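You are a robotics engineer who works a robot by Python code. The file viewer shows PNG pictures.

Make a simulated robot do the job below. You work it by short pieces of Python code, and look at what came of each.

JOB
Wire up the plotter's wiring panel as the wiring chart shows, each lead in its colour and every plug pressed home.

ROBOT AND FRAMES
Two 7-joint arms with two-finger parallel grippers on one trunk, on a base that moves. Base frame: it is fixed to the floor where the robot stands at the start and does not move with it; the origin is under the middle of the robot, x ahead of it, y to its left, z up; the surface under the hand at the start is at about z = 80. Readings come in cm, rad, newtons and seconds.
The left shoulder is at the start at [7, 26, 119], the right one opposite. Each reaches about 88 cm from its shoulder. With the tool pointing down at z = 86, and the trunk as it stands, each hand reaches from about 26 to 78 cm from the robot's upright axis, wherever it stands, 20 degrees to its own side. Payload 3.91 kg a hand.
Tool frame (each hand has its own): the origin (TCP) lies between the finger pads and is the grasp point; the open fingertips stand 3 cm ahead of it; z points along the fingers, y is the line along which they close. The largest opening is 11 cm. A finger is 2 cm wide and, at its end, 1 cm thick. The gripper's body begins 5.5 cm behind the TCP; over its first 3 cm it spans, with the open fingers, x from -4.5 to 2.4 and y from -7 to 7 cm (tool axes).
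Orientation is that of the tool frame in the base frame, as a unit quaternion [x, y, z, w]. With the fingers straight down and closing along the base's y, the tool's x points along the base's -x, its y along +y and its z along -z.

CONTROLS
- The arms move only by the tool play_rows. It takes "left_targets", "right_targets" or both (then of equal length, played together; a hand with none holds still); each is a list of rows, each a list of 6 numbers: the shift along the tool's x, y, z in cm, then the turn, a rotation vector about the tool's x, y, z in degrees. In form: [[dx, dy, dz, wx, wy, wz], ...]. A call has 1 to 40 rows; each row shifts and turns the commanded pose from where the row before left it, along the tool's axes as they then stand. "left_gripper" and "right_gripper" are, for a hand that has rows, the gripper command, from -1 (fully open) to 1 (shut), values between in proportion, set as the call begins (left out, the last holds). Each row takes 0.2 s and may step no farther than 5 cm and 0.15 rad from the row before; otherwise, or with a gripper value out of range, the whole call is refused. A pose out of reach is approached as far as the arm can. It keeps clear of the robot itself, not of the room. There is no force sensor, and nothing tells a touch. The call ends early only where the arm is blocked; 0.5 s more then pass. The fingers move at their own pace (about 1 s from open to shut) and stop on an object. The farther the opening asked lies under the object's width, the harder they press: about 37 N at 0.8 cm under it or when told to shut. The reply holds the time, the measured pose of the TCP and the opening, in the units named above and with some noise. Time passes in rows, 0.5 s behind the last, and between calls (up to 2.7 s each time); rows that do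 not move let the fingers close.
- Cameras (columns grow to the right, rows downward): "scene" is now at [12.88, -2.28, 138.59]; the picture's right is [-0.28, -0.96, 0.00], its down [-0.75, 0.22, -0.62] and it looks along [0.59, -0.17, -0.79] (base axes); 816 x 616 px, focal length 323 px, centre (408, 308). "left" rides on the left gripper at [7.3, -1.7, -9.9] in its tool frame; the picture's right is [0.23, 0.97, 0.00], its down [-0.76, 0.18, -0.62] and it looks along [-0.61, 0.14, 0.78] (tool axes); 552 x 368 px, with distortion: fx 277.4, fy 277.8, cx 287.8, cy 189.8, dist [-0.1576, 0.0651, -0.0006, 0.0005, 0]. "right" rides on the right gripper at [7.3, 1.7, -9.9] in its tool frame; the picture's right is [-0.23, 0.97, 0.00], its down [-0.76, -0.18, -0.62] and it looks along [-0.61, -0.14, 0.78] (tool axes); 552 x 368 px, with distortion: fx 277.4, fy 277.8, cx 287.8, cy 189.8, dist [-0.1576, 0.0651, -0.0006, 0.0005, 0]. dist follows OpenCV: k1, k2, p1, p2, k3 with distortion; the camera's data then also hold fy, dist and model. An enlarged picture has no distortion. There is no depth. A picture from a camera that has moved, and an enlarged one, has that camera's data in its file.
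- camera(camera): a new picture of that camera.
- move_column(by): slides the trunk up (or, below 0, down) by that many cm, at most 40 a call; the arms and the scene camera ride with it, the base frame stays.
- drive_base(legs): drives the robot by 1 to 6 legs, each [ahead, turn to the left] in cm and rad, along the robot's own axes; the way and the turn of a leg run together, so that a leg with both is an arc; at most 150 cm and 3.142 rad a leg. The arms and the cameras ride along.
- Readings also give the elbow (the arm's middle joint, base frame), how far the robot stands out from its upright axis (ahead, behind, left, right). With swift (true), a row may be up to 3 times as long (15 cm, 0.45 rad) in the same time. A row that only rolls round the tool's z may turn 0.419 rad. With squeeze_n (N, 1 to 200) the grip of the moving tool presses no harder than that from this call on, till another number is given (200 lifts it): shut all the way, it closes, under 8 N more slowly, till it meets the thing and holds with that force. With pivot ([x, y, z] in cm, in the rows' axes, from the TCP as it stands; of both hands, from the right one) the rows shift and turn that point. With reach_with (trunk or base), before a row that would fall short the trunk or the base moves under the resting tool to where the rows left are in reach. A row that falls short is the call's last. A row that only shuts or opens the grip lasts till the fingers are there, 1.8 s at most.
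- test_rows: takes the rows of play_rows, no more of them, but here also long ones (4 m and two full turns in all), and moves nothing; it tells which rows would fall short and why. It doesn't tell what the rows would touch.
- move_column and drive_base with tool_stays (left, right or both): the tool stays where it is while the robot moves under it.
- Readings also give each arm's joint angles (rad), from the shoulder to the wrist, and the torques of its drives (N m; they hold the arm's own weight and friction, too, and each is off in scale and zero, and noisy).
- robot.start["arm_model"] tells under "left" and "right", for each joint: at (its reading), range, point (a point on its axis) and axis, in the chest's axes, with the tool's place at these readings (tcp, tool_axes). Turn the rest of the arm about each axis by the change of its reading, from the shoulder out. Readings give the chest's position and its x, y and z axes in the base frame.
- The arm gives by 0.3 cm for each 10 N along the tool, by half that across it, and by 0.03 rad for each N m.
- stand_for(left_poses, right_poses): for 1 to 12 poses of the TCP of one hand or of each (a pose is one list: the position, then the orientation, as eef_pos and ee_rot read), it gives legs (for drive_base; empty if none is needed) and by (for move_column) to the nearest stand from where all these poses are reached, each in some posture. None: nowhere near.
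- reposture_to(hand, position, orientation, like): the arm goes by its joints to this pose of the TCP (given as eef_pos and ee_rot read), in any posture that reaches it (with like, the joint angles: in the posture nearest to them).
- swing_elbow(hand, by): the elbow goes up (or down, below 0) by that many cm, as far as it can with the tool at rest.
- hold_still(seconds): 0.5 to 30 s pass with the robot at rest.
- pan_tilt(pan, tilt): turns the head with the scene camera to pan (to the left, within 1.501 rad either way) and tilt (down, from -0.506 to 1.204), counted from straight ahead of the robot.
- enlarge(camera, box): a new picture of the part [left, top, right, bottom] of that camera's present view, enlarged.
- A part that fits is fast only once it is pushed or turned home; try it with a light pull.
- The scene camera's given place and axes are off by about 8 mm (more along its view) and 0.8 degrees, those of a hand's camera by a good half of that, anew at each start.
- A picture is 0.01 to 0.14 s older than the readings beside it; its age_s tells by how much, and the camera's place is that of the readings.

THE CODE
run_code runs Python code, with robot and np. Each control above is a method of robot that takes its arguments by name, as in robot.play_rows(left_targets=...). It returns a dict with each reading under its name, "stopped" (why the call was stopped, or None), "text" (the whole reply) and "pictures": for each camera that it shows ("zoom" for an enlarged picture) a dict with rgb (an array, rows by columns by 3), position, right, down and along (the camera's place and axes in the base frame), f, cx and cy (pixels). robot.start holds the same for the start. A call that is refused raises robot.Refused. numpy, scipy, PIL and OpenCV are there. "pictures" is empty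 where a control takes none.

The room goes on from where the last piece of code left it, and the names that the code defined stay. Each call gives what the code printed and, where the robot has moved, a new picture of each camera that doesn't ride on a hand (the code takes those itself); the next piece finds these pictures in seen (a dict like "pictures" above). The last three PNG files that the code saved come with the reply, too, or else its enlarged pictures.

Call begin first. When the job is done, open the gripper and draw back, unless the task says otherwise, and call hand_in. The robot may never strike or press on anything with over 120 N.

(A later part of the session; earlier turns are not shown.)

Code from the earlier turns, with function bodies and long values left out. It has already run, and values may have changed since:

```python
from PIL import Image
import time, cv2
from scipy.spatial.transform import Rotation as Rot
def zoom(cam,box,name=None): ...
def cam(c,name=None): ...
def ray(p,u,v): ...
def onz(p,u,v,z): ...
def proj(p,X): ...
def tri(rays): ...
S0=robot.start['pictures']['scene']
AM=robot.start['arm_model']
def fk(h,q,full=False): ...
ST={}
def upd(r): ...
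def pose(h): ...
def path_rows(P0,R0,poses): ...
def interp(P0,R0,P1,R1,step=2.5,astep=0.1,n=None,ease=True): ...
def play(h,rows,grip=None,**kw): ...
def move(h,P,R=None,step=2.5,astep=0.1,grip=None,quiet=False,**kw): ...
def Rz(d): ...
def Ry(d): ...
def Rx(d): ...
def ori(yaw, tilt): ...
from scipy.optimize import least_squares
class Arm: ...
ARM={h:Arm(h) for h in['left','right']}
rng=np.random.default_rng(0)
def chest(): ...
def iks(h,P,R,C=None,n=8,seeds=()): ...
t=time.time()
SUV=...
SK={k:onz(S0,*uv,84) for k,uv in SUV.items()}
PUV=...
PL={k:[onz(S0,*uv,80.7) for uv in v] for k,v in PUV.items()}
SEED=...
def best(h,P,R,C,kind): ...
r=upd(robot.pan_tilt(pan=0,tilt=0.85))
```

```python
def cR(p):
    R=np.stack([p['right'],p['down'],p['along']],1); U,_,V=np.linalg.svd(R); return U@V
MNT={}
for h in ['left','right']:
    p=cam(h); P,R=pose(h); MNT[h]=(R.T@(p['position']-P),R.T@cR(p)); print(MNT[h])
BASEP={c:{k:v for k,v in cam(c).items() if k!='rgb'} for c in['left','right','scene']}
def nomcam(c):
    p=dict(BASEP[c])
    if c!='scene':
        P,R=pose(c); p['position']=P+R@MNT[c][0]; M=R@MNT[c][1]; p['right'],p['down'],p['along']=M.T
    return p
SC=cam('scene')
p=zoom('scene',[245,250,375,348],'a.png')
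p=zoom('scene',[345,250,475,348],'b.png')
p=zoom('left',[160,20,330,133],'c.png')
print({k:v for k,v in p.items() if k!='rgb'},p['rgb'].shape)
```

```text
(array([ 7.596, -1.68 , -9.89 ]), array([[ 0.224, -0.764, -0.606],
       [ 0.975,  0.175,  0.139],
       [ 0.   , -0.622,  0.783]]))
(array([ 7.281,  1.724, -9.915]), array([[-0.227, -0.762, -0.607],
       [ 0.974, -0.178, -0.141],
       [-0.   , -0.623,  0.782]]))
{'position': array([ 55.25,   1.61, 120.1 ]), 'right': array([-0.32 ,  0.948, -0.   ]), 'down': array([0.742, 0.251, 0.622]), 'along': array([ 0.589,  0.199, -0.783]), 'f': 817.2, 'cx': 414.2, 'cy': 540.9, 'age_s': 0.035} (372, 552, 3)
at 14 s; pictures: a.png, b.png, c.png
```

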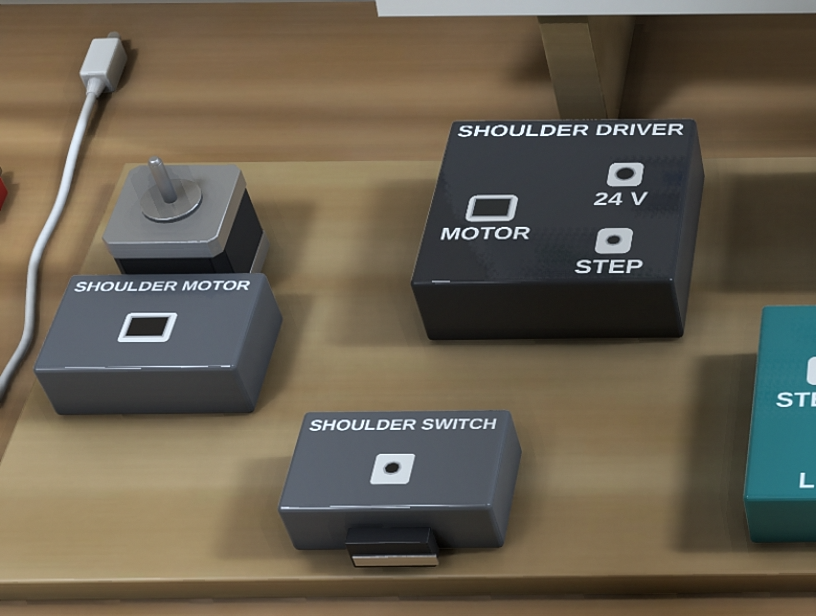

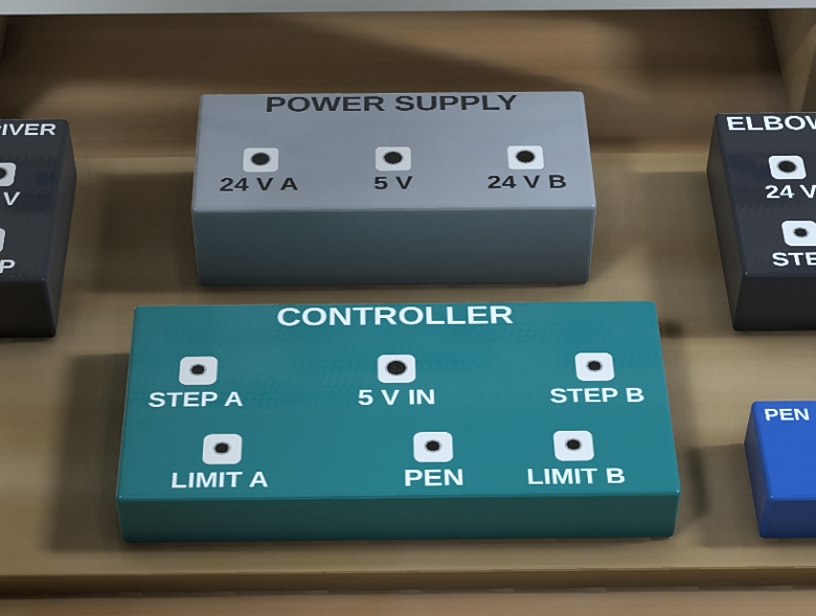

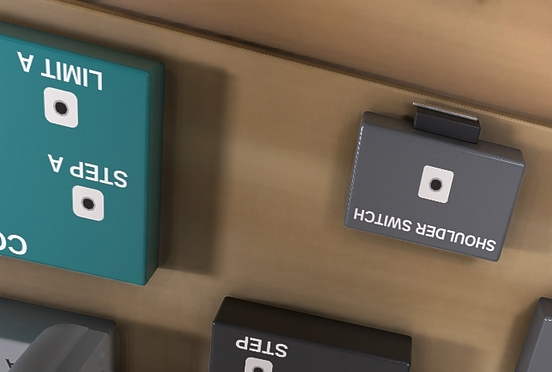

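```python
print(ST['left_eef_pos'],ST['left_ee_rot'],ST['chest position'])
for i in range(3):
    upd(robot.hold_still(seconds=1)); print(ST['left_eef_pos'],ST['left_ee_rot'],ST['chest position'],ST['robot x, y, heading'])
for h in ['left','right']:
    p=cam(h); P,R=pose(h); MNT[h]=(R.T@(p['position']-P),R.T@cR(p)); print(MNT[h])
YAW=6.0
def ortho(p,C,half=1.6,ppc=50,yaw=None,halfy=None):
    # top view about C on its level plane; up in the picture = heading yaw
    yaw=YAW if yaw is None else yaw; halfy=half if halfy is None else halfy
    nx=int(2*half*ppc);ny=int(2*halfy*ppc)
    a=(np.arange(ny)-(ny-1)/2)/ppc;b=(np.arange(nx)-(nx-1)/2)/ppc
    ex=Rz(yaw)[:,0];ey=Rz(yaw)[:,1]
    X=np.array(C)[None,None]-b[:,None,None]*ex-a[None,:,None]*ey
    uv=proj(p,X.reshape(-1,3)).reshape(nx,ny,2).astype(np.float32)
    im=cv2.remap(p['rgb'],uv[...,0]-PIXO,uv[...,1]-PIXO,cv2.INTER_CUBIC,borderValue=(255,0,255))
    return im,(lambda u,v:np.array(C)-(v-(nx-1)/2)/ppc*ex-(u-(ny-1)/2)/ppc*ey)
PIXO=0.5
def findsock(p,C,usb=False,half=2.2):
    im,w=ortho(p,C,half,40)
    g=cv2.GaussianBlur(im.astype(np.float32).min(2),(0,0),1.0)
    bad=(im[...,0]>250)&(im[...,1]<5)
    hi=np.percentile(g,97 if not usb else 96); bg=np.median(g[~bad]) if (~bad).any() else 0
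    best=None
    m=(g>(hi+bg)/2).astype(np.uint8)
    cs,hr=cv2.findContours(m,cv2.RETR_CCOMP,cv2.CHAIN_APPROX_NONE)
    for i,c in enumerate(cs):
        if hr[0][i][3]!=-1 or hr[0][i][2]==-1: continue
        A=cv2.contourArea(c)/1600; hull=cv2.contourArea(cv2.convexHull(c))/1600
        if A<0.93*hull or not((1.9<A<3.6) if usb else (1.3<A<2.4)): continue
        M=cv2.moments(c);u,v=M['m10']/M['m00'],M['m01']/M['m00']
        k=hr[0][i][2];ch=[]
        while k!=-1: ch.append(cs[k]);k=hr[0][k][0]
        M2=cv2.moments(max(ch,key=cv2.contourArea))
        if M2['m00']<50: continue
        u2,v2=M2['m10']/M2['m00'],M2['m01']/M2['m00']
        if np.hypot(u-u2,v-v2)>4: continue
        d=np.linalg.norm(w(u,v)-C)
        if best is None or d<best[0]: best=(d,w(u,v),w(u2,v2),A,cv2.minAreaRect(c))
    return best,im
USB=['SM','SD_M','ED_M','EM']
def montage(ims,name,cols=7,labels=None):
    H=max(i.shape[0] for i in ims);W=max(i.shape[1] for i in ims);rows=(len(ims)+cols-1)//cols
    M=np.zeros((rows*H,min(cols,len(ims))*W,3),np.uint8)
    for k,i in enumerate(ims):
        i=i.copy()
        if labels: cv2.putText(i,labels[k],(3,14),0,0.5,(255,255,0),1)
        M[k//cols*H:k//cols*H+i.shape[0],k%cols*W:k%cols*W+i.shape[1]]=i
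    Image.fromarray(M).save(name)
sp=[zoom('scene',b) for b in([245,250,381,352],[340,250,476,352],[440,250,576,352])]
ims=[];SOBS={}
for k,C in SK.items():
    p=min(sp,key=lambda p:abs(proj(p,C)[0,0]-408))
    b,im=findsock(p,C,k in USB);ims.append(im)
    if b: SOBS[k]=(p,proj(p,b[1])[0]); print(k,round(b[0],2),b[1],(b[2]-b[1])[:2],round(b[3],2))
    else: print(k,None)
montage(ims,'a.png',labels=list(SK))
```

```text
[62.64, 4.04, 110.21] [-0.05, 0.999, 0.0, 0.0] [7.64, -21.45, 118.9]
[62.64, 4.05, 110.21] [-0.05, 0.999, 0.0, 0.0] [7.64, -21.45, 118.9] [7.84, -21.84, 0.099]
[62.64, 4.05, 110.21] [-0.05, 0.999, 0.0, 0.0] [7.64, -21.45, 118.9] [7.84, -21.84, 0.099]
[62.64, 4.05, 110.21] [-0.05, 0.999, 0.0, 0.0] [7.64, -21.45, 118.9] [7.84, -21.84, 0.099]
(array([ 7.607, -1.689, -9.89 ]), array([[ 0.224, -0.764, -0.606],
       [ 0.975,  0.175,  0.139],
       [ 0.   , -0.621,  0.783]]))
(array([ 7.281,  1.724, -9.915]), array([[-0.227, -0.762, -0.607],
       [ 0.974, -0.177, -0.141],
       [-0.   , -0.623,  0.782]]))
SM 0.77 [67.944 16.715 84.   ] [0.031 0.026] 2.55
SS 0.79 [62.362  5.745 84.   ] [0.028 0.028] 1.72
SD_M 0.82 [75.303  5.804 84.   ] [0.029 0.026] 2.62
SD_24 0.66 [77.67   1.081 84.   ] [0.042 0.018] 1.7
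SD_ST 0.62 [74.002  0.681 84.   ] [0.049 0.025] 1.69
P_A 0.74 [79.511 -9.12  84.   ] [0.051 0.018] 1.84
P_5 0.56 [ 80.09  -14.343  84.   ] [0.05  0.013] 1.85
P_B 0.43 [ 80.669 -19.57   84.   ] [0.05 0.01] 1.83
C_SA 0.58 [68.283 -8.444 84.   ] [0.035 0.022] 1.69
C_5 0.55 [ 69.07  -15.552  84.   ] [0.037 0.012] 1.7
C_SB 0.53 [ 69.856 -22.66   84.   ] [0.044 0.008] 1.72
C_LA 0.6 [64.765 -9.861 84.   ] [0.036 0.021] 1.69
C_PEN 0.58 [ 65.576 -17.171  84.   ] [0.038 0.005] 1.7
C_LB 0.5 [ 66.114 -22.053  84.   ] [0.042 0.009] 1.72
ED_24 0.54 [ 81.096 -29.895  84.   ] [0.048 0.007] 1.69
ED_ST 0.49 [ 77.437 -30.313  84.   ] [0.049 0.009] 1.72
ED_M 0.48 [ 79.818 -35.021  84.   ] [ 0.049 -0.005] 2.57
PS 0.63 [ 66.46  -31.214  84.   ] [0.034 0.004] 1.73
ES 0.65 [ 67.467 -40.322  84.   ] [ 0.041 -0.005] 1.71
EM 0.64 [ 75.03  -47.249  84.   ] [ 0.051 -0.01 ] 2.57
at 17 s; pictures: scene, a.png
```

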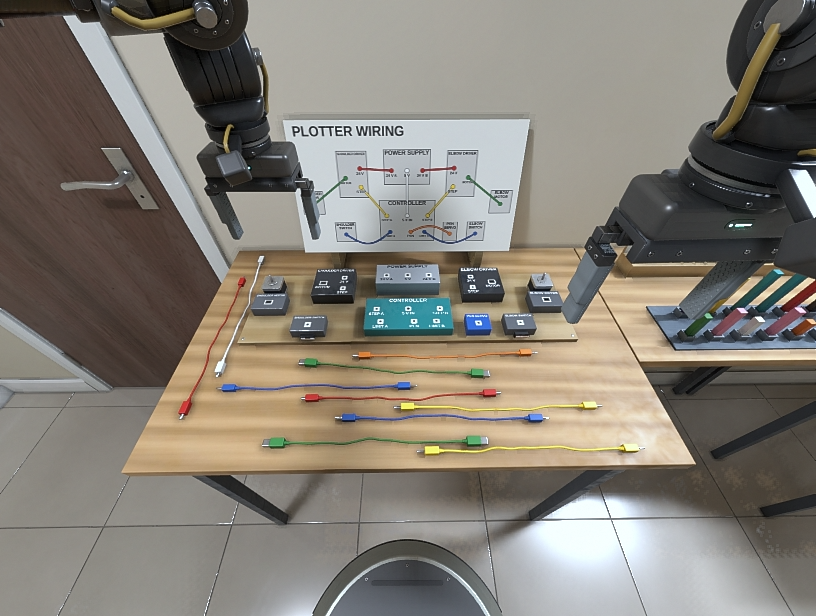

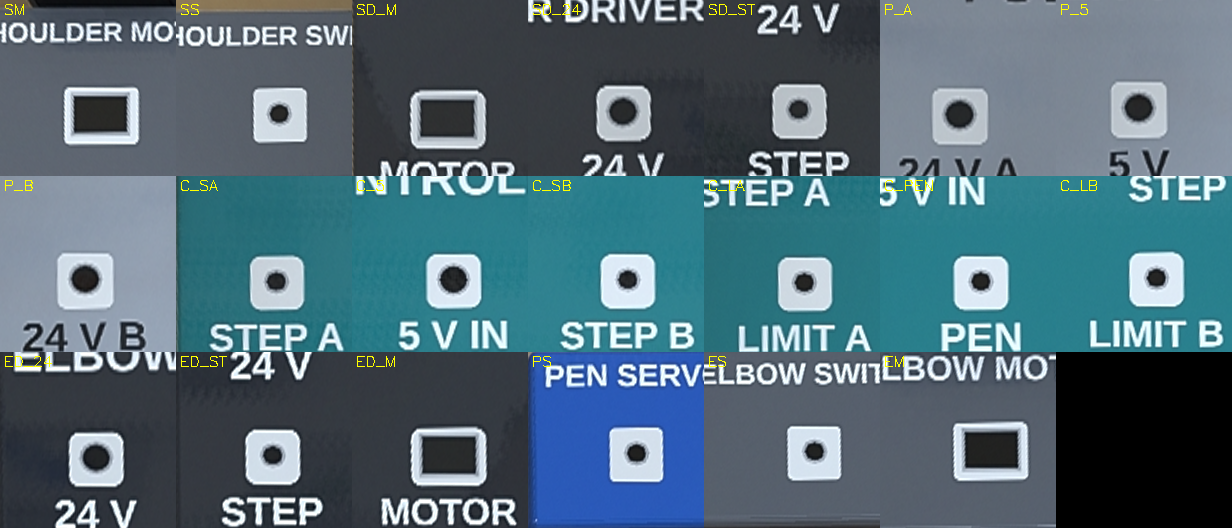

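```python
VIEWS=[]
def normray(p,uv): return np.array([(uv[0]-p['cx'])/p['f'],(uv[1]-p['cy'])/p.get('fy',p['f'])])
def meta(p): return {k:v for k,v in p.items() if k!='rgb'}
VIEWS.append(dict(cam='scene',pos=np.array(sp[0]['position']),R=cR(sp[0]),obs={k:normray(p,uv) for k,(p,uv) in SOBS.items()},st=dict(ST)))
for k,(p,uv) in SOBS.items(): SK[k]=onz(p,*uv,84)
def survey(c,keys=None,bw=184,maxn=5,save=None):
    p0=nomcam(c); keys=list(SK) if keys is None else keys
    uv={k:proj(p0,SK[k])[0] for k in keys}
    todo=[k for k in keys if 15<uv[k][0]<537 and 12<uv[k][1]<215 and (SK[k]-p0['position'])@p0['along']>5]
    obs={};bh=bw*2/3;n=0;ims=[];p=None
    while todo and n<maxn:
        bestb=None
        for k in todo:
            for k2 in todo:
                l=np.clip(uv[k][0]-22,0,552-bw);t=np.clip(uv[k2][1]-20,0,368-bh)
                ins=[j for j in todo if l+14<uv[j][0]<l+bw-14 and t+11<uv[j][1]<t+bh-14]
                if bestb is None or len(ins)>len(bestb[2]): bestb=(l,t,ins)
        l,t,ins=bestb
        if not ins: break
        p=zoom(c,[l,t,l+bw,t+bh]);n+=1;ims.append(p['rgb'])
        for k in ins:
            b,im=findsock(p,SK[k],k in USB)
            if b and b[0]<1.7: obs[k]=normray(p,proj(p,b[1])[0])
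            todo.remove(k)
    if p is not None:
        VIEWS.append(dict(cam=c,pos=np.array(p['position']),R=cR(p),obs=obs,st=dict(ST)))
        P,R=pose(c); print('  seen',list(obs),'mount',R.T@(p['position']-P))
        if save: montage(ims,save,cols=2)
def trial(h,P,R):
    P0,R0=pose(h); rows=path_rows(P0,R0,interp(P0,R0,np.array(P,float),R,4,0.14,ease=False))
    return robot.test_rows(**{h+'_targets':rows})
survey('left')
print(trial('left',[60,-2,102],ori(-25,15)))
move('left',[60,-2,102],ori(-25,15)); survey('left',save='a.png')
move('left',[62,-14,100],ori(-35,10)); survey('left')
cam('left','b.png')
```

```text
seen ['P_5', 'P_B', 'C_5', 'C_SB', 'ED_24', 'ED_ST', 'SD_M', 'SD_24', 'SD_ST', 'C_SA', 'C_LA', 'C_PEN', 'C_LB', 'SS'] mount [ 7.607 -1.689 -9.89 ]
{'stopped': None, 'text': 'every row is in reach', 'every row is in reach': '', 'pictures': {}}
left at [ 59.77  -2.07 102.03] err [-0.23 -0.07  0.03] rot err [-0.02  0.29 -0.06] q [ 2.03  0.43 -1.97  1.92 -1.09  0.12  2.53]
  seen ['P_5', 'P_B', 'C_SA', 'C_5', 'C_PEN', 'C_LB', 'SD_24', 'SD_ST', 'PS', 'C_LA'] mount [ 7.315 -1.656 -9.708]
left at [ 61.97 -13.99 100.  ] err [-0.03  0.01  0.  ] rot err [ 0.19 -0.3  -0.17] q [ 1.96  0.09 -1.95  1.62 -1.09  0.24  2.42]
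  seen ['P_5', 'C_5', 'C_SB', 'C_PEN', 'C_LB', 'ED_24', 'ED_ST', 'P_B'] mount [ 7.309 -1.8   -9.83 ]
at 21 s; pictures: scene, a.png, b.png
```

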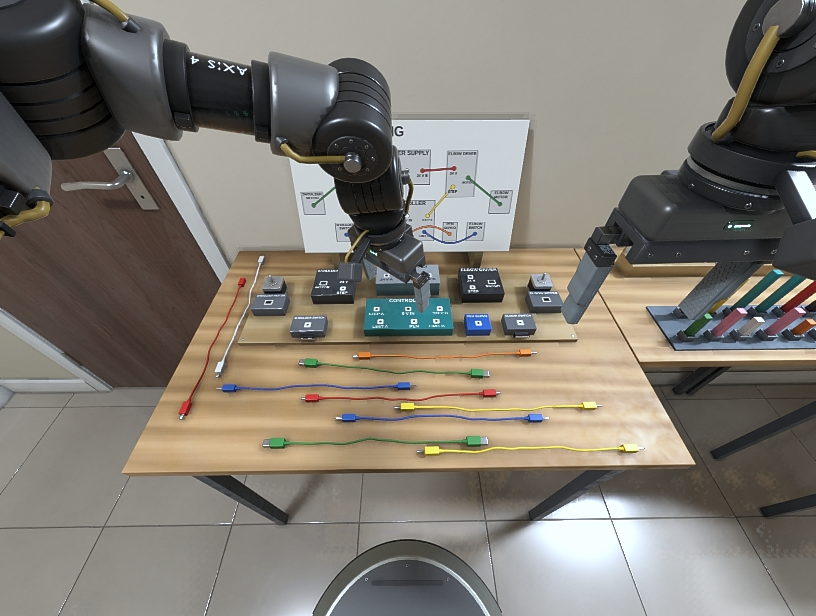

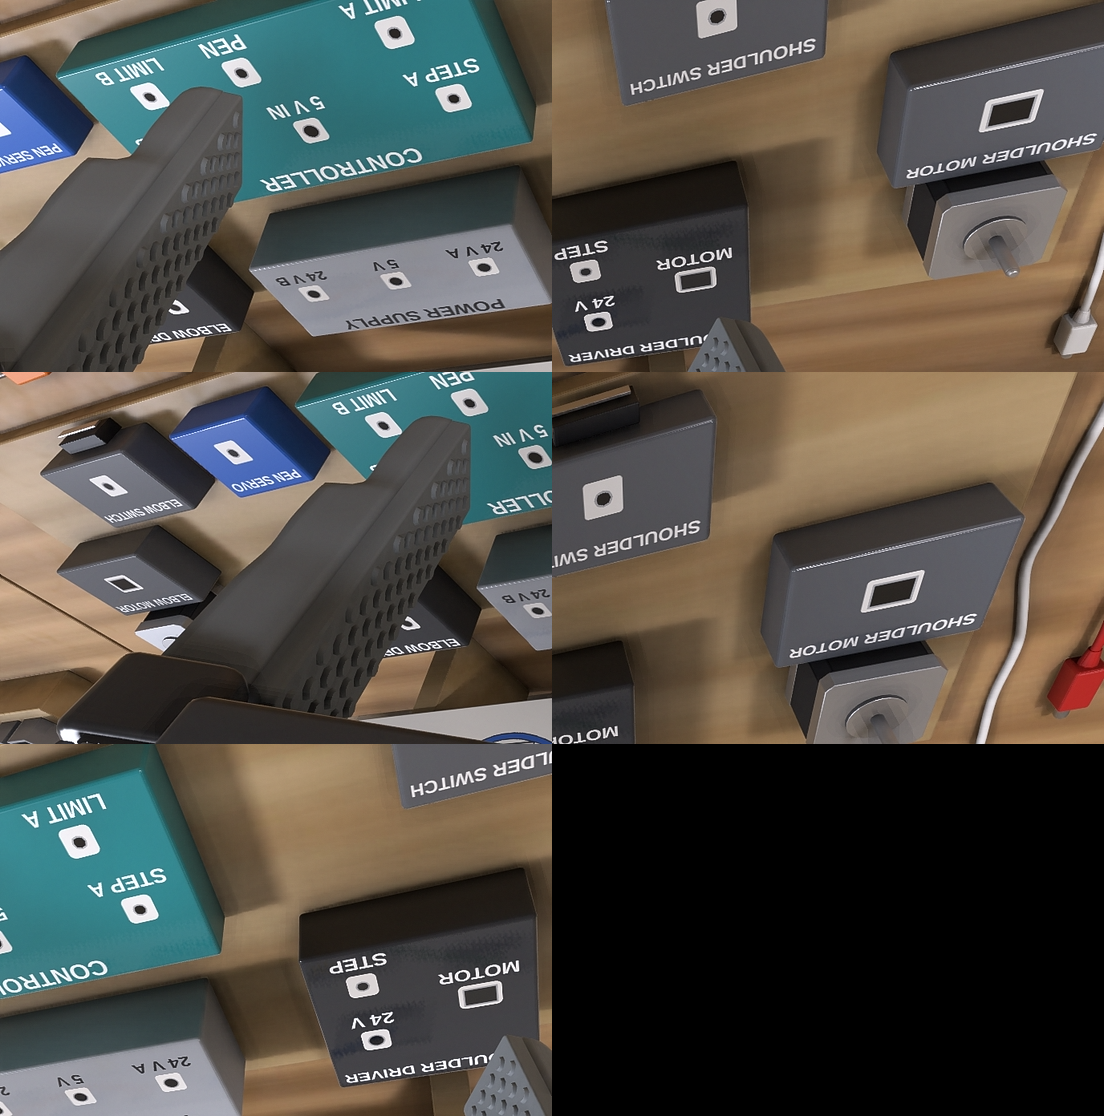

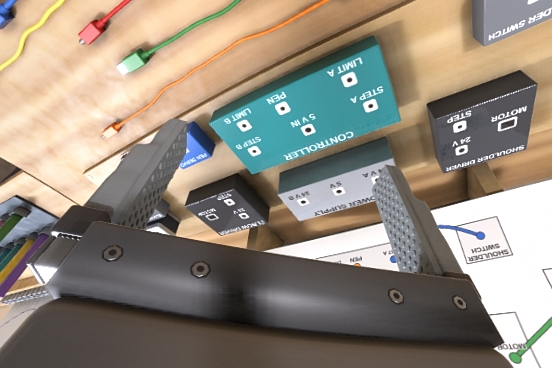

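```python
GROUP=dict(SM='sm',SS='ss',SD_M='sd',SD_24='sd',SD_ST='sd',P_A='p',P_5='p',P_B='p',C_SA='c',C_5='c',C_SB='c',C_LA='c',C_PEN='c',C_LB='c',ED_24='ed',ED_ST='ed',ED_M='ed',PS='ps',ES='es',EM='em')
CAL={c:np.zeros(6) for c in['left','right','scene']}
def corr(c,pos,R,d=None):
    d=CAL[c] if d is None else d
    return pos+R@d[:3],R@Rot.from_rotvec(d[3:]).as_matrix()
def bundle(views=None,verbose=True,apply=True):
    views=VIEWS if views is None else views
    ks=list(SK);gs=sorted(set(GROUP.values()));cs=['left','right','scene']
    x0=np.r_[np.concatenate([CAL[c] for c in cs]),np.concatenate([SK[k][:2] for k in ks]),[np.mean([SK[k][2] for k in ks if GROUP[k]==g]) for g in gs]]
    def unpack(x):
        return {c:x[6*i:6*i+6] for i,c in enumerate(cs)},{k:np.r_[x[18+2*i:20+2*i],x[58+gs.index(GROUP[k])]] for i,k in enumerate(ks)}
    def res(x,det=False):
        cal,sk=unpack(x);out=[]
        for v in views:
            if not v['obs']: continue
            pos,R=corr(v['cam'],v['pos'],v['R'],cal[v['cam']])
            X=(np.array([sk[k] for k in v['obs']])-pos)@R
            e=(X[:,:2]/X[:,2:]-np.array(list(v['obs'].values())))*X[:,2:]
            if det: print(v['cam'],len(e),'mean',e.mean(0),'sd',e.std(0))
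            out.append(e.ravel()/0.02)
        for c in cs: out.append(cal[c]/np.array([.6,.6,.6,.012,.012,.012]))
        out.append((x[58:]-84)/3)
        return np.concatenate(out)
    s=least_squares(res,x0,loss='soft_l1',x_scale='jac')
    cal,sk=unpack(s.x)
    if apply: CAL.update(cal);SK.update(sk)
    if verbose:
        res(s.x,True); sd=np.sqrt(np.diag(np.linalg.pinv(s.jac.T@s.jac)))
        for i,c in enumerate(cs): print(c,cal[c][:3],np.degrees(cal[c][3:]),'sd',sd[6*i:6*i+3],np.degrees(sd[6*i+3:6*i+6]))
        print({g:round(s.x[58+i],3) for i,g in enumerate(gs)})
def fix(c,p):
    q=dict(p);pos,R=corr(c,np.array(p['position']),cR(p));q['position']=pos;q['right'],q['down'],q['along']=R.T;q['raw']=(np.array(p['position']),cR(p));q['cam']=c;return q
def survey(c,keys=None,bw=184,maxn=5,save=None):
    p0=fix(c,nomcam(c)); keys=list(SK) if keys is None else keys
    uv={k:proj(p0,SK[k])[0] for k in keys}
    todo=[k for k in keys if 15<uv[k][0]<537 and 12<uv[k][1]<215 and (SK[k]-p0['position'])@p0['along']>5]
    obs={};bh=bw*2/3;n=0;ims=[];p=None
    while todo and n<maxn:
        bestb=None
        for k in todo:
            for k2 in todo:
                l=np.clip(uv[k][0]-22,0,552-bw);t=np.clip(uv[k2][1]-20,0,368-bh)
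                ins=[j for j in todo if l+14<uv[j][0]<l+bw-14 and t+11<uv[j][1]<t+bh-14]
                if bestb is None or len(ins)>len(bestb[2]): bestb=(l,t,ins)
        l,t,ins=bestb
        if not ins: break
        p=fix(c,zoom(c,[l,t,l+bw,t+bh]));n+=1;ims.append(p['rgb'])
        for k in ins:
            b,im=findsock(p,SK[k],k in USB)
            if b and b[0]<1.7: obs[k]=normray(p,proj(p,b[1])[0])
            todo.remove(k)
    if p is not None:
        VIEWS.append(dict(cam=c,pos=p['raw'][0],R=p['raw'][1],obs=obs,st=dict(ST)))
        P,R=pose(c); print('  seen',list(obs),'mount',R.T@(p['raw'][0]-P))
        if save: montage(ims,save,cols=2)
bundle()
MNT['left']=(np.array([7.3,-1.7,-9.9]),MNT['left'][1]);MNT['right']=(np.array([7.3,1.7,-9.9]),MNT['right'][1])
for P,R in [([66,-10,95],ori(-60,25)),([68,8,94],ori(-10,25)),([70,10,96],ori(-80,5))]:
    t=trial('left',P,R)['text']; print(t)
    if t.startswith('every'):
        move('left',P,R); survey('left')
bundle()
```

```text
scene 20 mean [ 0. -0.] sd [0.004 0.002]
left 14 mean [-0.001 -0.001] sd [0.004 0.004]
left 10 mean [0.005 0.002] sd [0.011 0.006]
left 8 mean [-0.003 -0.001] sd [0.005 0.006]
left [ 0.113 -0.304 -0.833] [-0.15   0.173 -1.114] sd [0.176 0.301 0.227] [0.156 0.177 0.214]
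right [-0.  0.  0.] [-0. -0.  0.] sd [0.6 0.6 0.6] [0.688 0.688 0.688]
scene [ 0.204 -0.343  2.276] [ 0.333 -0.036 -0.358] sd [0.269 0.425 0.285] [0.187 0.23  0.215]
{'c': np.float64(83.842), 'ed': np.float64(84.421), 'em': np.float64(84.0), 'es': np.float64(84.0), 'p': np.float64(85.432), 'ps': np.float64(83.649), 'sd': np.float64(84.375), 'sm': np.float64(84.0), 'ss': np.float64(83.691)}
every row is in reach
left at [ 65.92 -10.05  95.1 ] err [-0.08 -0.05  0.1 ] rot err [ 0.17 -0.03 -0.03] q [ 1.83  0.32 -2.03  1.63 -0.75  0.13  1.8 ]
  seen ['P_B', 'C_SB', 'C_LB', 'ED_24', 'ED_ST', 'ED_M', 'PS', 'EM', 'C_SA', 'C_5', 'C_LA', 'C_PEN', 'SD_24', 'P_A', 'SD_ST', 'P_5'] mount [ 7.368 -1.73  -9.822]
every row is in reach
left at [68.    8.03 93.89] err [ 0.    0.03 -0.11] rot err [-0.55 -0.12  0.24] q [ 1.83  0.58 -2.05  1.71 -0.91 -0.16  2.41]
  seen ['SD_M', 'SD_24', 'SD_ST', 'P_A', 'P_5', 'P_B', 'C_SA', 'SM'] mount [ 7.434 -1.662 -9.906]
every row is in reach
left at [69.95  9.85 96.1 ] err [-0.05 -0.15  0.1 ] rot err [ 0.33  0.38 -0.11] q [ 1.88  0.32 -2.24  1.15 -1.09  0.55  0.94]
  seen ['SS', 'SD_M', 'SD_ST', 'SD_24'] mount [ 7.382 -1.646 -9.675]
scene 20 mean [ 0.002 -0.   ] sd [0.012 0.005]
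left 14 mean [0.004 0.013] sd [0.012 0.016]
left 10 mean [0.031 0.008] sd [0.031 0.012]
left 8 mean [-0.006 -0.042] sd [0.008 0.014]
left 16 mean [0.004 0.022] sd [0.016 0.028]
left 8 mean [-0.063 -0.023] sd [0.043 0.014]
left 4 mean [-0.008 -0.028] sd [0.015 0.012]
left [ 0.123 -0.336 -0.801] [-0.291 -0.209 -0.761] sd [0.041 0.084 0.032] [0.075 0.063 0.042]
right [-0.  0. -0.] [ 0. -0. -0.] sd [0.6 0.6 0.6] [0.688 0.688 0.688]
scene [0.099 0.077 2.207] [ 0.645  0.154 -0.021] sd [0.193 0.181 0.094] [0.132 0.145 0.05 ]
{'c': np.float64(83.874), 'ed': np.float64(84.534), 'em': np.float64(83.992), 'es': np.float64(84.0), 'p': np.float64(85.446), 'ps': np.float64(83.715), 'sd': np.float64(84.494), 'sm': np.float64(83.176), 'ss': np.float64(83.656)}
at 29 s; pictures: scene, 077_zoom.png, 080_zoom.png, 081_zoom.png
```

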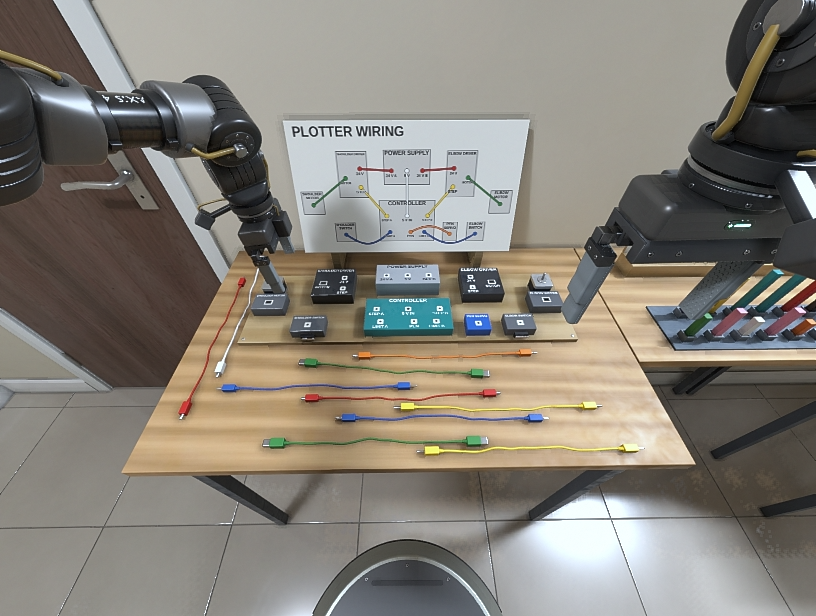

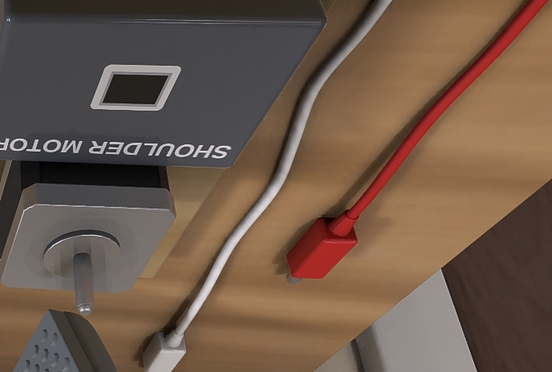

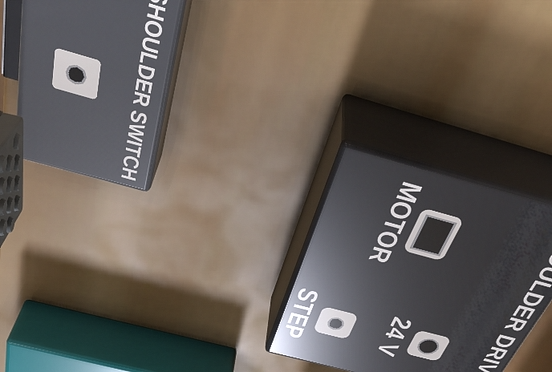

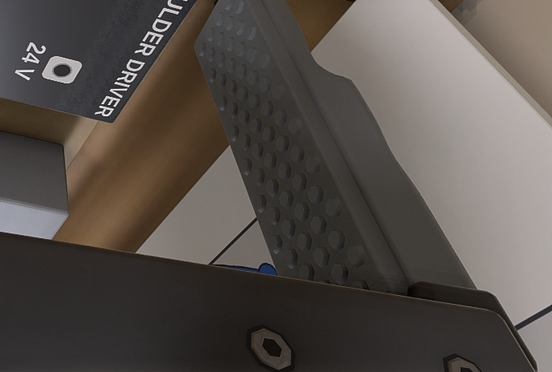

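```python
def yt(h,R=None):
    # yaw, tilt of the present pose (closing axis taken as level); yaw unwrapped by joint 7
    R=pose(h)[1] if R is None else R
    yaw=np.degrees(np.arctan2(R[1,1],R[0,1]))-90
    hd=Rz(yaw)[:,0]
    tilt=np.degrees(np.arctan2(R[:,2]@hd,-R[2,2]))
    return (yaw+180)%360-180,tilt
def ppath(h,way,step=2.5,astep=0.11):
    # way: list of (P, dyaw-absolute (unwrapped from the present yaw), tilt)
    P0,R0=pose(h);y0,t0=yt(h);E=Rot.from_matrix(R0@ori(y0,t0).T).as_rotvec();poses=[]
    for j,(P,y,t) in enumerate(way):
        P=np.array(P,float)
        n=int(np.ceil(max(np.linalg.norm(P-P0)/step,(np.radians(np.hypot(y-y0,t-t0))+np.linalg.norm(E))/astep,1)))
        if n>2:n+=2
        w=np.ones(n)
        if n>4: w[0]=w[-1]=0.33;w[1]=w[-2]=0.67
        for s in np.cumsum(w)/w.sum():
            poses.append((P0+(P-P0)*s,Rot.from_rotvec(E*(1-s)).as_matrix()@ori(y0+(y-y0)*s,t0+(t-t0)*s)))
        P0,y0,t0,E=P,y,t,np.zeros(3)
    return poses
def sim(h,poses,q=None,C=None):
    Cp,CR=chest() if C is None else C;q=np.array(ST[h+'_joint angles']) if q is None else q;out=[]
    for P,R in poses:
        q,e,m,pts=ARM[h].ik(CR.T@(P-Cp),CR.T@R,q,it=14);out.append((e,m,(pts@CR.T+Cp)[3,2]))
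    o=np.array(out);return dict(err=round(o[:,0].max(),2),margin=round(o[:,1].min(),2),mend=round(o[-1,1],2),elbow=round(o[:,2].min()),q=q.round(2))
def testp(h,poses):
    k=max(1,int(np.ceil(len(poses)/40)));ps=poses[::-1][::k][::-1]
    return robot.test_rows(**{h+'_targets':path_rows(*pose(h),ps)})['text']
def run(h,poses,grip=None,check=True,quiet=False,**kw):
    if check:
        t=testp(h,poses)
        if not t.startswith('every'): print('NOT RUN:',t,sim(h,poses)); return False
    r=play(h,path_rows(*pose(h),poses),grip,**kw);P1,R1=pose(h);P,R=poses[-1]
    if not quiet: print(h,'at',P1,'err',(P1-P).round(2),'rot err',np.degrees(Rot.from_matrix(R1@R.T).as_rotvec()).round(2),'q',np.round(ST[h+'_joint angles'],2),'yt',np.round(yt(h),1))
    ok=np.linalg.norm(P1-P)<1 and not r.get('stopped')
    if not ok: print(r['text'])
    return ok
def go(h,*way,step=2.5,astep=0.11,**kw): return run(h,ppath(h,way,step,astep),**kw)
print(yt('left'),yt('right'))
print(go('left',([58,18,104],-90,0)))
for way in [[([55,-42,104],-40,0),([62,-36,98],-84,-35)]]:
    ps=ppath('right',way);print(sim('right',ps),testp('right',ps))
if run('right',ps): survey('right')
cam('right','a.png')
```

```text
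(np.float64(-80.10842304603568), np.float64(4.609053993863316)) (np.float64(8.261110200932308), np.float64(0.016514708902880045))
left at [ 57.91  18.17 103.84] err [-0.09  0.17 -0.16] rot err [-0.08 -0.41  0.16] q [ 2.17  0.67 -2.22  1.71 -1.25  0.42  0.86] yt [-89.8   0.1]
True
{'err': np.float64(0.0), 'margin': np.float64(0.0), 'mend': np.float64(0.64), 'elbow': 124, 'q': array([ 1.79,  0.8 , -1.88,  1.83, -0.83,  0.4 , -1.99])} every row is in reach
right at [ 61.85 -36.07  98.01] err [-0.15 -0.07  0.01] rot err [-0.24  0.03 -0.21] q [ 1.78  0.8  -1.86  1.83 -0.85  0.4  -1.99] yt [-84.2 -34.8]
  seen ['C_SB', 'ED_24', 'ED_ST', 'ED_M', 'C_LB', 'PS'] mount [ 7.398  1.703 -9.852]
at 36 s; pictures: scene, a.png
```

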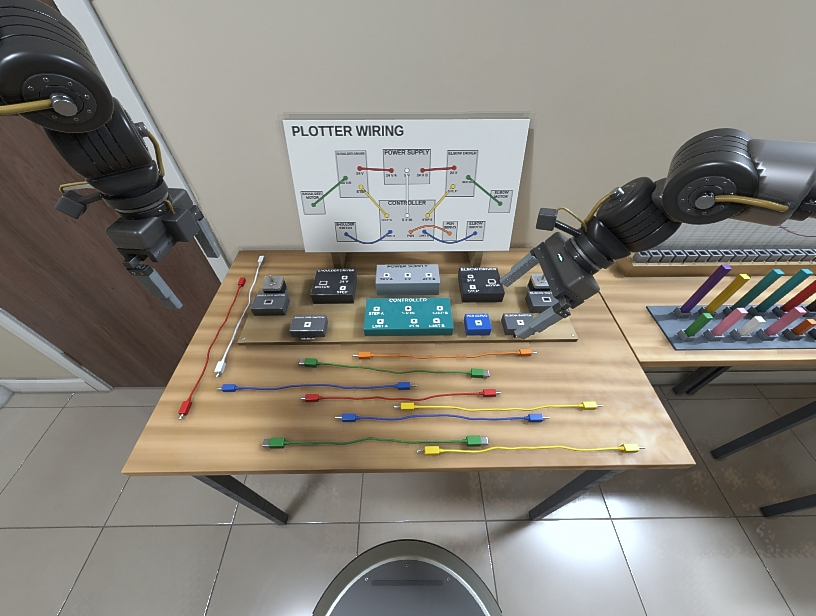

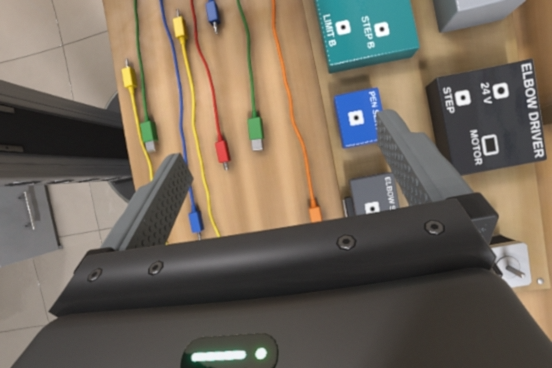

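```python
def goq(h,P,yaw,tilt,**kw):
    # yaw is given in the hand's own unwrapped range: left -300..20, right -370..0
    y0,t0=yt(h); return go(h,(P,y0+(yaw-uw(h)),tilt),**kw)
def uw(h):
    y0,t0=yt(h);q7=ST[h+'_joint angles'][6]
    est=(-130+np.degrees(q7)*0.9) if h=='left' else (-200-np.degrees(q7)*0.9)
    return y0+360*round((est-y0)/360)
print(uw('left'),uw('right'))
for P,y,t in [([70,-16,98],-84,-50),([68,-22,100],-170,-25),([66,-38,100],-260,0),([66,-34,96],-320,25),([68,-44,94],-345,28),([68,-22,95],-300,25)]:
    if goq('right',P,y,t): survey('right')
    else: break
bundle()
```

```text
-89.83722833700688 -84.2070944714675
right at [ 70.03 -15.84  98.02] err [0.03 0.16 0.02] rot err [-0.11  0.13  0.23] q [ 1.58  0.35 -1.73  1.31 -0.64  0.5  -1.96] yt [-83.8 -49.9]
  seen ['SS', 'SD_M', 'SD_24', 'SD_ST', 'C_SA', 'C_5', 'C_LA'] mount [ 7.321  1.665 -9.85 ]
right at [ 67.95 -22.09  99.93] err [-0.05 -0.09 -0.07] rot err [ 0.62 -0.23  0.01] q [ 1.86  0.18 -1.84  1.66 -1.25 -0.17 -0.16] yt [-170.   -25.3]
  seen ['C_SA', 'C_5', 'C_SB', 'C_PEN', 'C_LB', 'SD_24', 'SD_ST', 'P_A', 'P_5', 'P_B', 'ED_ST', 'ES', 'SS'] mount [ 7.212  1.679 -9.948]
right at [ 65.86 -37.96 100.01] err [-0.14  0.04  0.01] rot err [-0.48 -0.04 -0.02] q [ 1.98  0.42 -2.04  1.61 -1.27  0.36  1.08] yt [100.   -0.5]
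  seen ['C_SB', 'C_LB', 'ED_24', 'ED_M', 'PS', 'ES'] mount [ 7.173  1.671 -9.908]
right at [ 66.03 -33.95  96.22] err [0.03 0.05 0.22] rot err [ 0.36  0.19 -0.26] q [ 1.76  0.63 -1.83  1.92 -1.04 -0.18  2.24] yt [39.7 25.1]
  seen ['P_A', 'P_5', 'P_B', 'C_SA', 'C_SB', 'C_LA', 'C_PEN', 'C_LB', 'ED_24', 'ED_ST', 'PS', 'ES', 'ED_M', 'EM'] mount [ 7.482  1.779 -9.903]
right at [ 68.08 -44.08  93.92] err [ 0.08 -0.08 -0.08] rot err [-0.14 -0.17  0.36] q [ 1.74  0.79 -1.87  1.95 -1.08 -0.35  2.5 ] yt [15.4 28.1]
  seen ['P_5', 'P_B', 'C_SB', 'PS', 'ES', 'ED_M', 'EM'] mount [ 7.462  1.722 -9.949]
right at [ 68.06 -21.96  95.19] err [0.06 0.04 0.19] rot err [-0.15 -0.01 -0.06] q [ 1.73  0.35 -1.82  1.62 -0.96 -0.01  1.92] yt [59.9 24.9]
  seen ['SD_24', 'SD_ST', 'P_A', 'C_SA', 'C_5', 'C_LA', 'P_B', 'C_SB', 'C_PEN', 'SD_M', 'ED_24', 'ED_ST', 'P_5'] mount [ 7.321  1.842 -9.968]
scene 20 mean [-0.  0.] sd [0.01  0.008]
left 14 mean [0.01  0.024] sd [0.015 0.018]
left 10 mean [0.028 0.007] sd [0.035 0.01 ]
left 8 mean [ 0.005 -0.065] sd [0.011 0.014]
left 16 mean [-0.009 -0.002] sd [0.011 0.03 ]
left 8 mean [-0.108 -0.031] sd [0.047 0.016]
left 4 mean [0.021 0.008] sd [0.016 0.005]
right 6 mean [0.003 0.024] sd [0.012 0.015]
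right 7 mean [-0.029  0.06 ] sd [0.014 0.041]
right 13 mean [-0.018 -0.043] sd [0.024 0.03 ]
right 6 mean [ 0.072 -0.068] sd [0.034 0.039]
right 14 mean [0.021 0.053] sd [0.011 0.012]
right 7 mean [-0.011 -0.009] sd [0.018 0.021]
right 13 mean [-0.002 -0.019] sd [0.014 0.018]
left [ 0.068 -0.4   -0.722] [-0.243 -0.207 -0.656] sd [0.023 0.036 0.019] [0.053 0.04  0.026]
right [ 0.494  0.433 -0.849] [ 0.43   0.216 -0.166] sd [0.024 0.031 0.015] [0.057 0.042 0.029]
scene [-0.053  0.022  2.315] [0.523 0.268 0.116] sd [0.111 0.141 0.042] [0.108 0.084 0.027]
{'c': np.float64(83.831), 'ed': np.float64(84.411), 'em': np.float64(83.783), 'es': np.float64(83.647), 'p': np.float64(85.404), 'ps': np.float64(83.628), 'sd': np.float64(84.397), 'sm': np.float64(83.171), 'ss': np.float64(83.576)}
at 53 s; pictures: scene, 126_zoom.png, 127_zoom.png, 128_zoom.png
```

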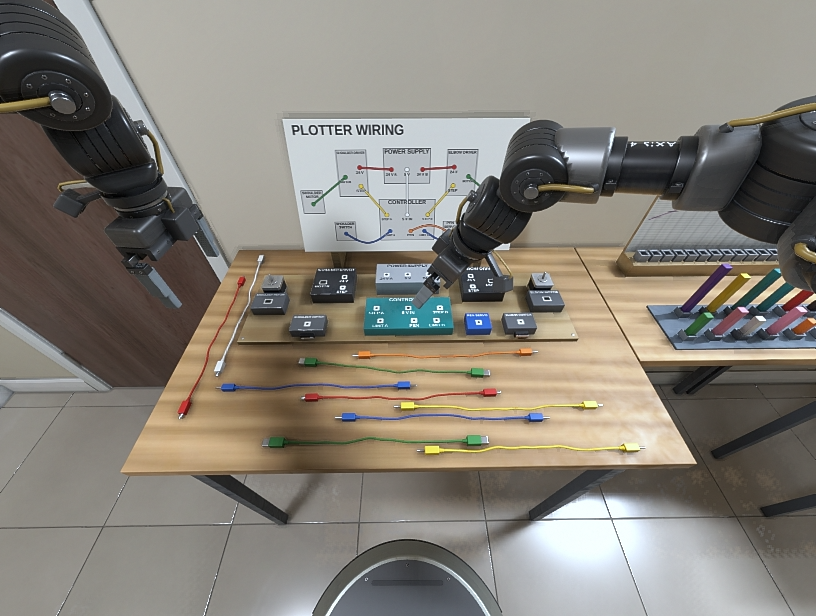

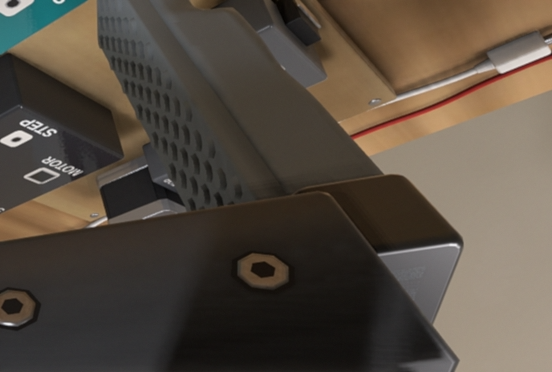

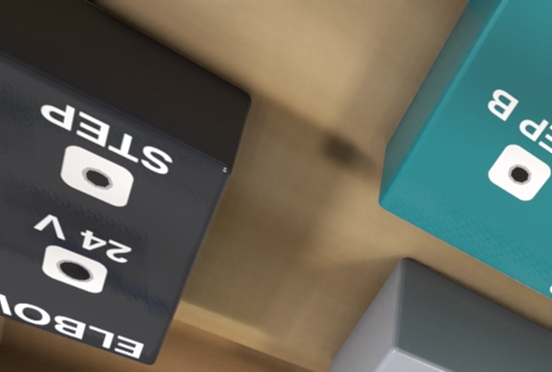

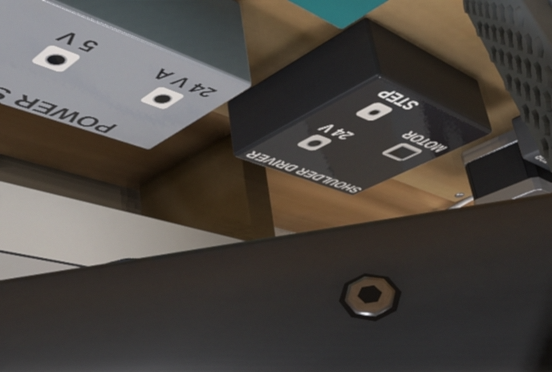

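```python
goq('right',[56,-58,102],-270,0)
for P,y,t in [([68,-4,100],-180,-20),([70,-20,98],-264,-45),([68,-4,96],-250,-45)]:
    if goq('left',P,y,t): survey('left')
    else: break
def bundle2(apply=True,sp_=0.08,sr_=0.002):
    views=[v for v in VIEWS if len(v['obs'])>=3]
    ks=list(SK);gs=sorted(set(GROUP.values()));cs=['left','right','scene'];n0=58+len(gs)
    x0=np.r_[np.concatenate([CAL[c] for c in cs]),np.concatenate([SK[k][:2] for k in ks]),[np.mean([SK[k][2] for k in ks if GROUP[k]==g]) for g in gs],np.zeros(6*len(views))]
    def unpack(x):
        return {c:x[6*i:6*i+6] for i,c in enumerate(cs)},{k:np.r_[x[18+2*i:20+2*i],x[58+gs.index(GROUP[k])]] for i,k in enumerate(ks)}
    def res(x,det=False):
        cal,sk=unpack(x);out=[]
        for i,v in enumerate(views):
            d=x[n0+6*i:n0+6*i+6]
            pos,R=corr(v['cam'],v['pos'],v['R'],cal[v['cam']]);pos=pos+d[:3];R=cv2.Rodrigues(d[3:])[0]@R
            X=(np.array([sk[k] for k in v['obs']])-pos)@R
            e=(X[:,:2]/X[:,2:]-np.array(list(v['obs'].values())))*X[:,2:]
            if det:
                s=''
                if v['cam']!='scene':
                    h=v['cam'];Rt=Rot.from_quat(v['st'][h+'_ee_rot']).as_matrix();s=np.array(v['st'][h+'_eef_pos'])+Rt@MNT[h][0]-v['pos']
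                print(v['cam'],len(e),'sd',e.std(0),'d',d[:3],np.degrees(d[3:]),'reading-cam',s)
            out.append(e.ravel()/0.008);out.append(d/np.array([sp_]*3+[sr_]*3))
        for c in cs: out.append(cal[c]/np.array([.6,.6,.8,.012,.012,.012]))
        out.append((x[58:n0]-84)/3)
        return np.concatenate(out)
    s=least_squares(res,x0,loss='soft_l1',f_scale=2,x_scale='jac',max_nfev=40)
    cal,sk=unpack(s.x)
    if apply: CAL.update(cal);SK.update(sk)
    res(s.x,True); sd=np.sqrt(np.diag(np.linalg.pinv(s.jac.T@s.jac)))
    for i,c in enumerate(cs): print(c,cal[c][:3],np.degrees(cal[c][3:]),'sd',sd[6*i:6*i+3],np.degrees(sd[6*i+3:6*i+6]))
bundle2()
d=SK['P_A']-SK['P_B'];d2=SK['SS']-SK['ES'];print(np.degrees(np.arctan2(d[1],d[0]))-90,np.degrees(np.arctan2(d2[1],d2[0]))-90)
YAW=np.degrees(np.arctan2(d2[1],d2[0]))-90
for k in SK: print(k,SK[k],Rz(-YAW)@(SK[k]-SK['C_5']))
```

```text
right at [ 55.9  -57.94 101.85] err [-0.1   0.06 -0.15] rot err [ 0.08  0.08 -0.  ] q [ 2.24  0.98 -2.2   2.04 -1.36  0.29  1.07] yt [90.   0.1]
left at [68.11 -4.18 99.9 ] err [ 0.11 -0.18 -0.1 ] rot err [-0.11  0.55 -0.02] q [ 2.04  0.19 -2.18  1.62 -0.95  0.1  -0.24] yt [180.  -19.5]
  seen ['C_5', 'C_SB', 'C_LB', 'PS', 'C_SA', 'C_LA', 'SD_M', 'SD_24', 'SD_ST', 'P_A', 'P_5', 'P_B', 'SM'] mount [ 7.463 -1.838 -9.723]
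left at [ 69.99 -19.74  98.  ] err [-0.01  0.26  0.  ] rot err [ 0.12 -0.15 -0.23] q [ 1.8   0.16 -2.2   1.32 -0.19  0.52 -1.57] yt [ 95.8 -44.9]
  seen ['ED_24', 'ED_ST', 'ED_M', 'PS', 'ES', 'C_SB', 'C_LB'] mount [ 7.396 -1.706 -9.733]
left at [67.97 -4.1  96.08] err [-0.03 -0.1   0.08] rot err [0.07 0.08 0.16] q [ 1.78  0.56 -2.16  1.6  -0.3   0.32 -1.66] yt [110.2 -44.9]
  seen ['P_5', 'C_5', 'C_PEN', 'C_LB', 'SD_ST', 'C_SA', 'P_A', 'C_LA'] mount [ 7.22  -1.771 -9.636]
scene 20 sd [0.002 0.003] d [ 0.009  0.    -0.01 ] [ 0.    -0.013 -0.005] reading-cam 
left 14 sd [0.004 0.009] d [ 0.086  0.002 -0.015] [ 0.019 -0.011  0.014] reading-cam [0.306 0.02  0.01 ]
left 10 sd [0.002 0.002] d [-0.054  0.03   0.044] [-0.012 -0.029  0.058] reading-cam [-0.05  -0.025  0.19 ]
left 8 sd [0.003 0.004] d [-0.084  0.043 -0.022] [-0.07   0.026  0.044] reading-cam [0.055 0.084 0.071]
left 16 sd [0.004 0.003] d [ 0.018 -0.009 -0.078] [-0.032  0.004 -0.074] reading-cam [ 0.04  -0.01   0.099]
left 8 sd [0.001 0.001] d [ 0.035 -0.097 -0.067] [-0.085  0.019 -0.047] reading-cam [ 0.116 -0.058  0.052]
left 4 sd [0.007 0.003] d [-0.034  0.023  0.016] [ 0.043  0.028 -0.01 ] reading-cam [-0.041 -0.071  0.231]
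right 6 sd [0.003 0.004] d [ 0.037 -0.03  -0.045] [ 0.048  0.018 -0.04 ] reading-cam [ 0.008 -0.108 -0.016]
right 7 sd [0.004 0.003] d [-0.034 -0.045  0.034] [ 0.002 -0.093  0.095] reading-cam [ 0.041 -0.048  0.016]
right 13 sd [0.003 0.003] d [0.075 0.029 0.076] [ 0.081  0.005 -0.032] reading-cam [ 0.103 -0.003 -0.006]
right 6 sd [0.005 0.003] d [-0.003 -0.12   0.036] [ 0.059  0.071 -0.008] reading-cam [-0.007 -0.13  -0.007]
right 14 sd [0.003 0.003] d [0.056 0.04  0.036] [ 0.029  0.048 -0.015] reading-cam [0.179 0.045 0.073]
right 7 sd [0.016 0.002] d [0.04  0.057 0.001] [-0.015  0.005 -0.01 ] reading-cam [0.167 0.023 0.033]
right 13 sd [0.004 0.003] d [ 0.05   0.025 -0.063] [-0.017 -0.033  0.024] reading-cam [ 0.147 -0.03  -0.053]
left 13 sd [0.002 0.004] d [-0.078 -0.004  0.034] [-0.031 -0.033 -0.069] reading-cam [-0.213 -0.138  0.113]
left 7 sd [0.001 0.003] d [-0.072 -0.017 -0.056] [ 0.011  0.038 -0.134] reading-cam [-0.025  0.184  0.05 ]
left 8 sd [0.002 0.003] d [-0.051  0.04   0.076] [-0.032  0.053  0.034] reading-cam [-0.111  0.097  0.244]
left [ 0.135 -0.322 -0.743] [-0.097 -0.189 -0.626] sd [0.034 0.043 0.069] [0.048 0.056 0.062]
right [ 0.49   0.301 -0.807] [ 0.216  0.305 -0.297] sd [0.037 0.046 0.069] [0.052 0.061 0.063]
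scene [ 0.043 -0.017  2.371] [0.477 0.152 0.112] sd [0.103 0.1   0.147] [0.121 0.125 0.122]
6.155281119468185 6.179803043177699
SM [69.137 15.916 83.759] [ 2.411 31.524 -0.011]
SS [63.735  5.261 83.571] [-4.106 21.512 -0.199]
SD_M [75.75   4.951 84.369] [ 7.805 19.911  0.598]
SD_24 [78.055  0.369 84.369] [ 9.603 15.107  0.598]
SD_ST [74.476 -0.019 84.369] [ 6.004 15.107  0.598]
P_A [78.745 -9.726 85.371] [9.203 4.997 1.601]
P_5 [ 79.276 -14.694  85.371] [9.196 0.001 1.601]
P_B [ 79.817 -19.672  85.371] [ 9.198 -5.007  1.601]
C_SA [69.38  -8.725 83.77 ] [-0.  7.  0.]
C_5 [ 70.134 -15.684  83.77 ] [0. 0. 0.]
C_SB [ 70.884 -22.648  83.77 ] [-0.003 -7.004  0.   ]
C_LA [ 65.907 -10.108  83.77 ] [-3.601  5.999  0.   ]
C_PEN [ 66.678 -17.263  83.77 ] [-3.605 -1.198  0.   ]
C_LB [ 67.195 -22.038  83.77 ] [-3.605 -6.     0.   ]
ED_24 [ 81.304 -29.679  84.372] [  9.599 -15.116   0.602]
ED_ST [ 77.724 -30.065  84.372] [  5.998 -15.115   0.602]
ED_M [ 80.03  -34.643  84.372] [  7.798 -19.914   0.602]
PS [ 67.665 -31.046  83.576] [ -4.108 -15.007  -0.194]
ES [ 68.636 -39.997  83.575] [ -4.106 -24.01   -0.195]
EM [ 75.901 -46.763  83.779] [  2.388 -31.519   0.008]
at 67 s; pictures: scene, 145_zoom.png, 146_zoom.png, 147_zoom.png
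```

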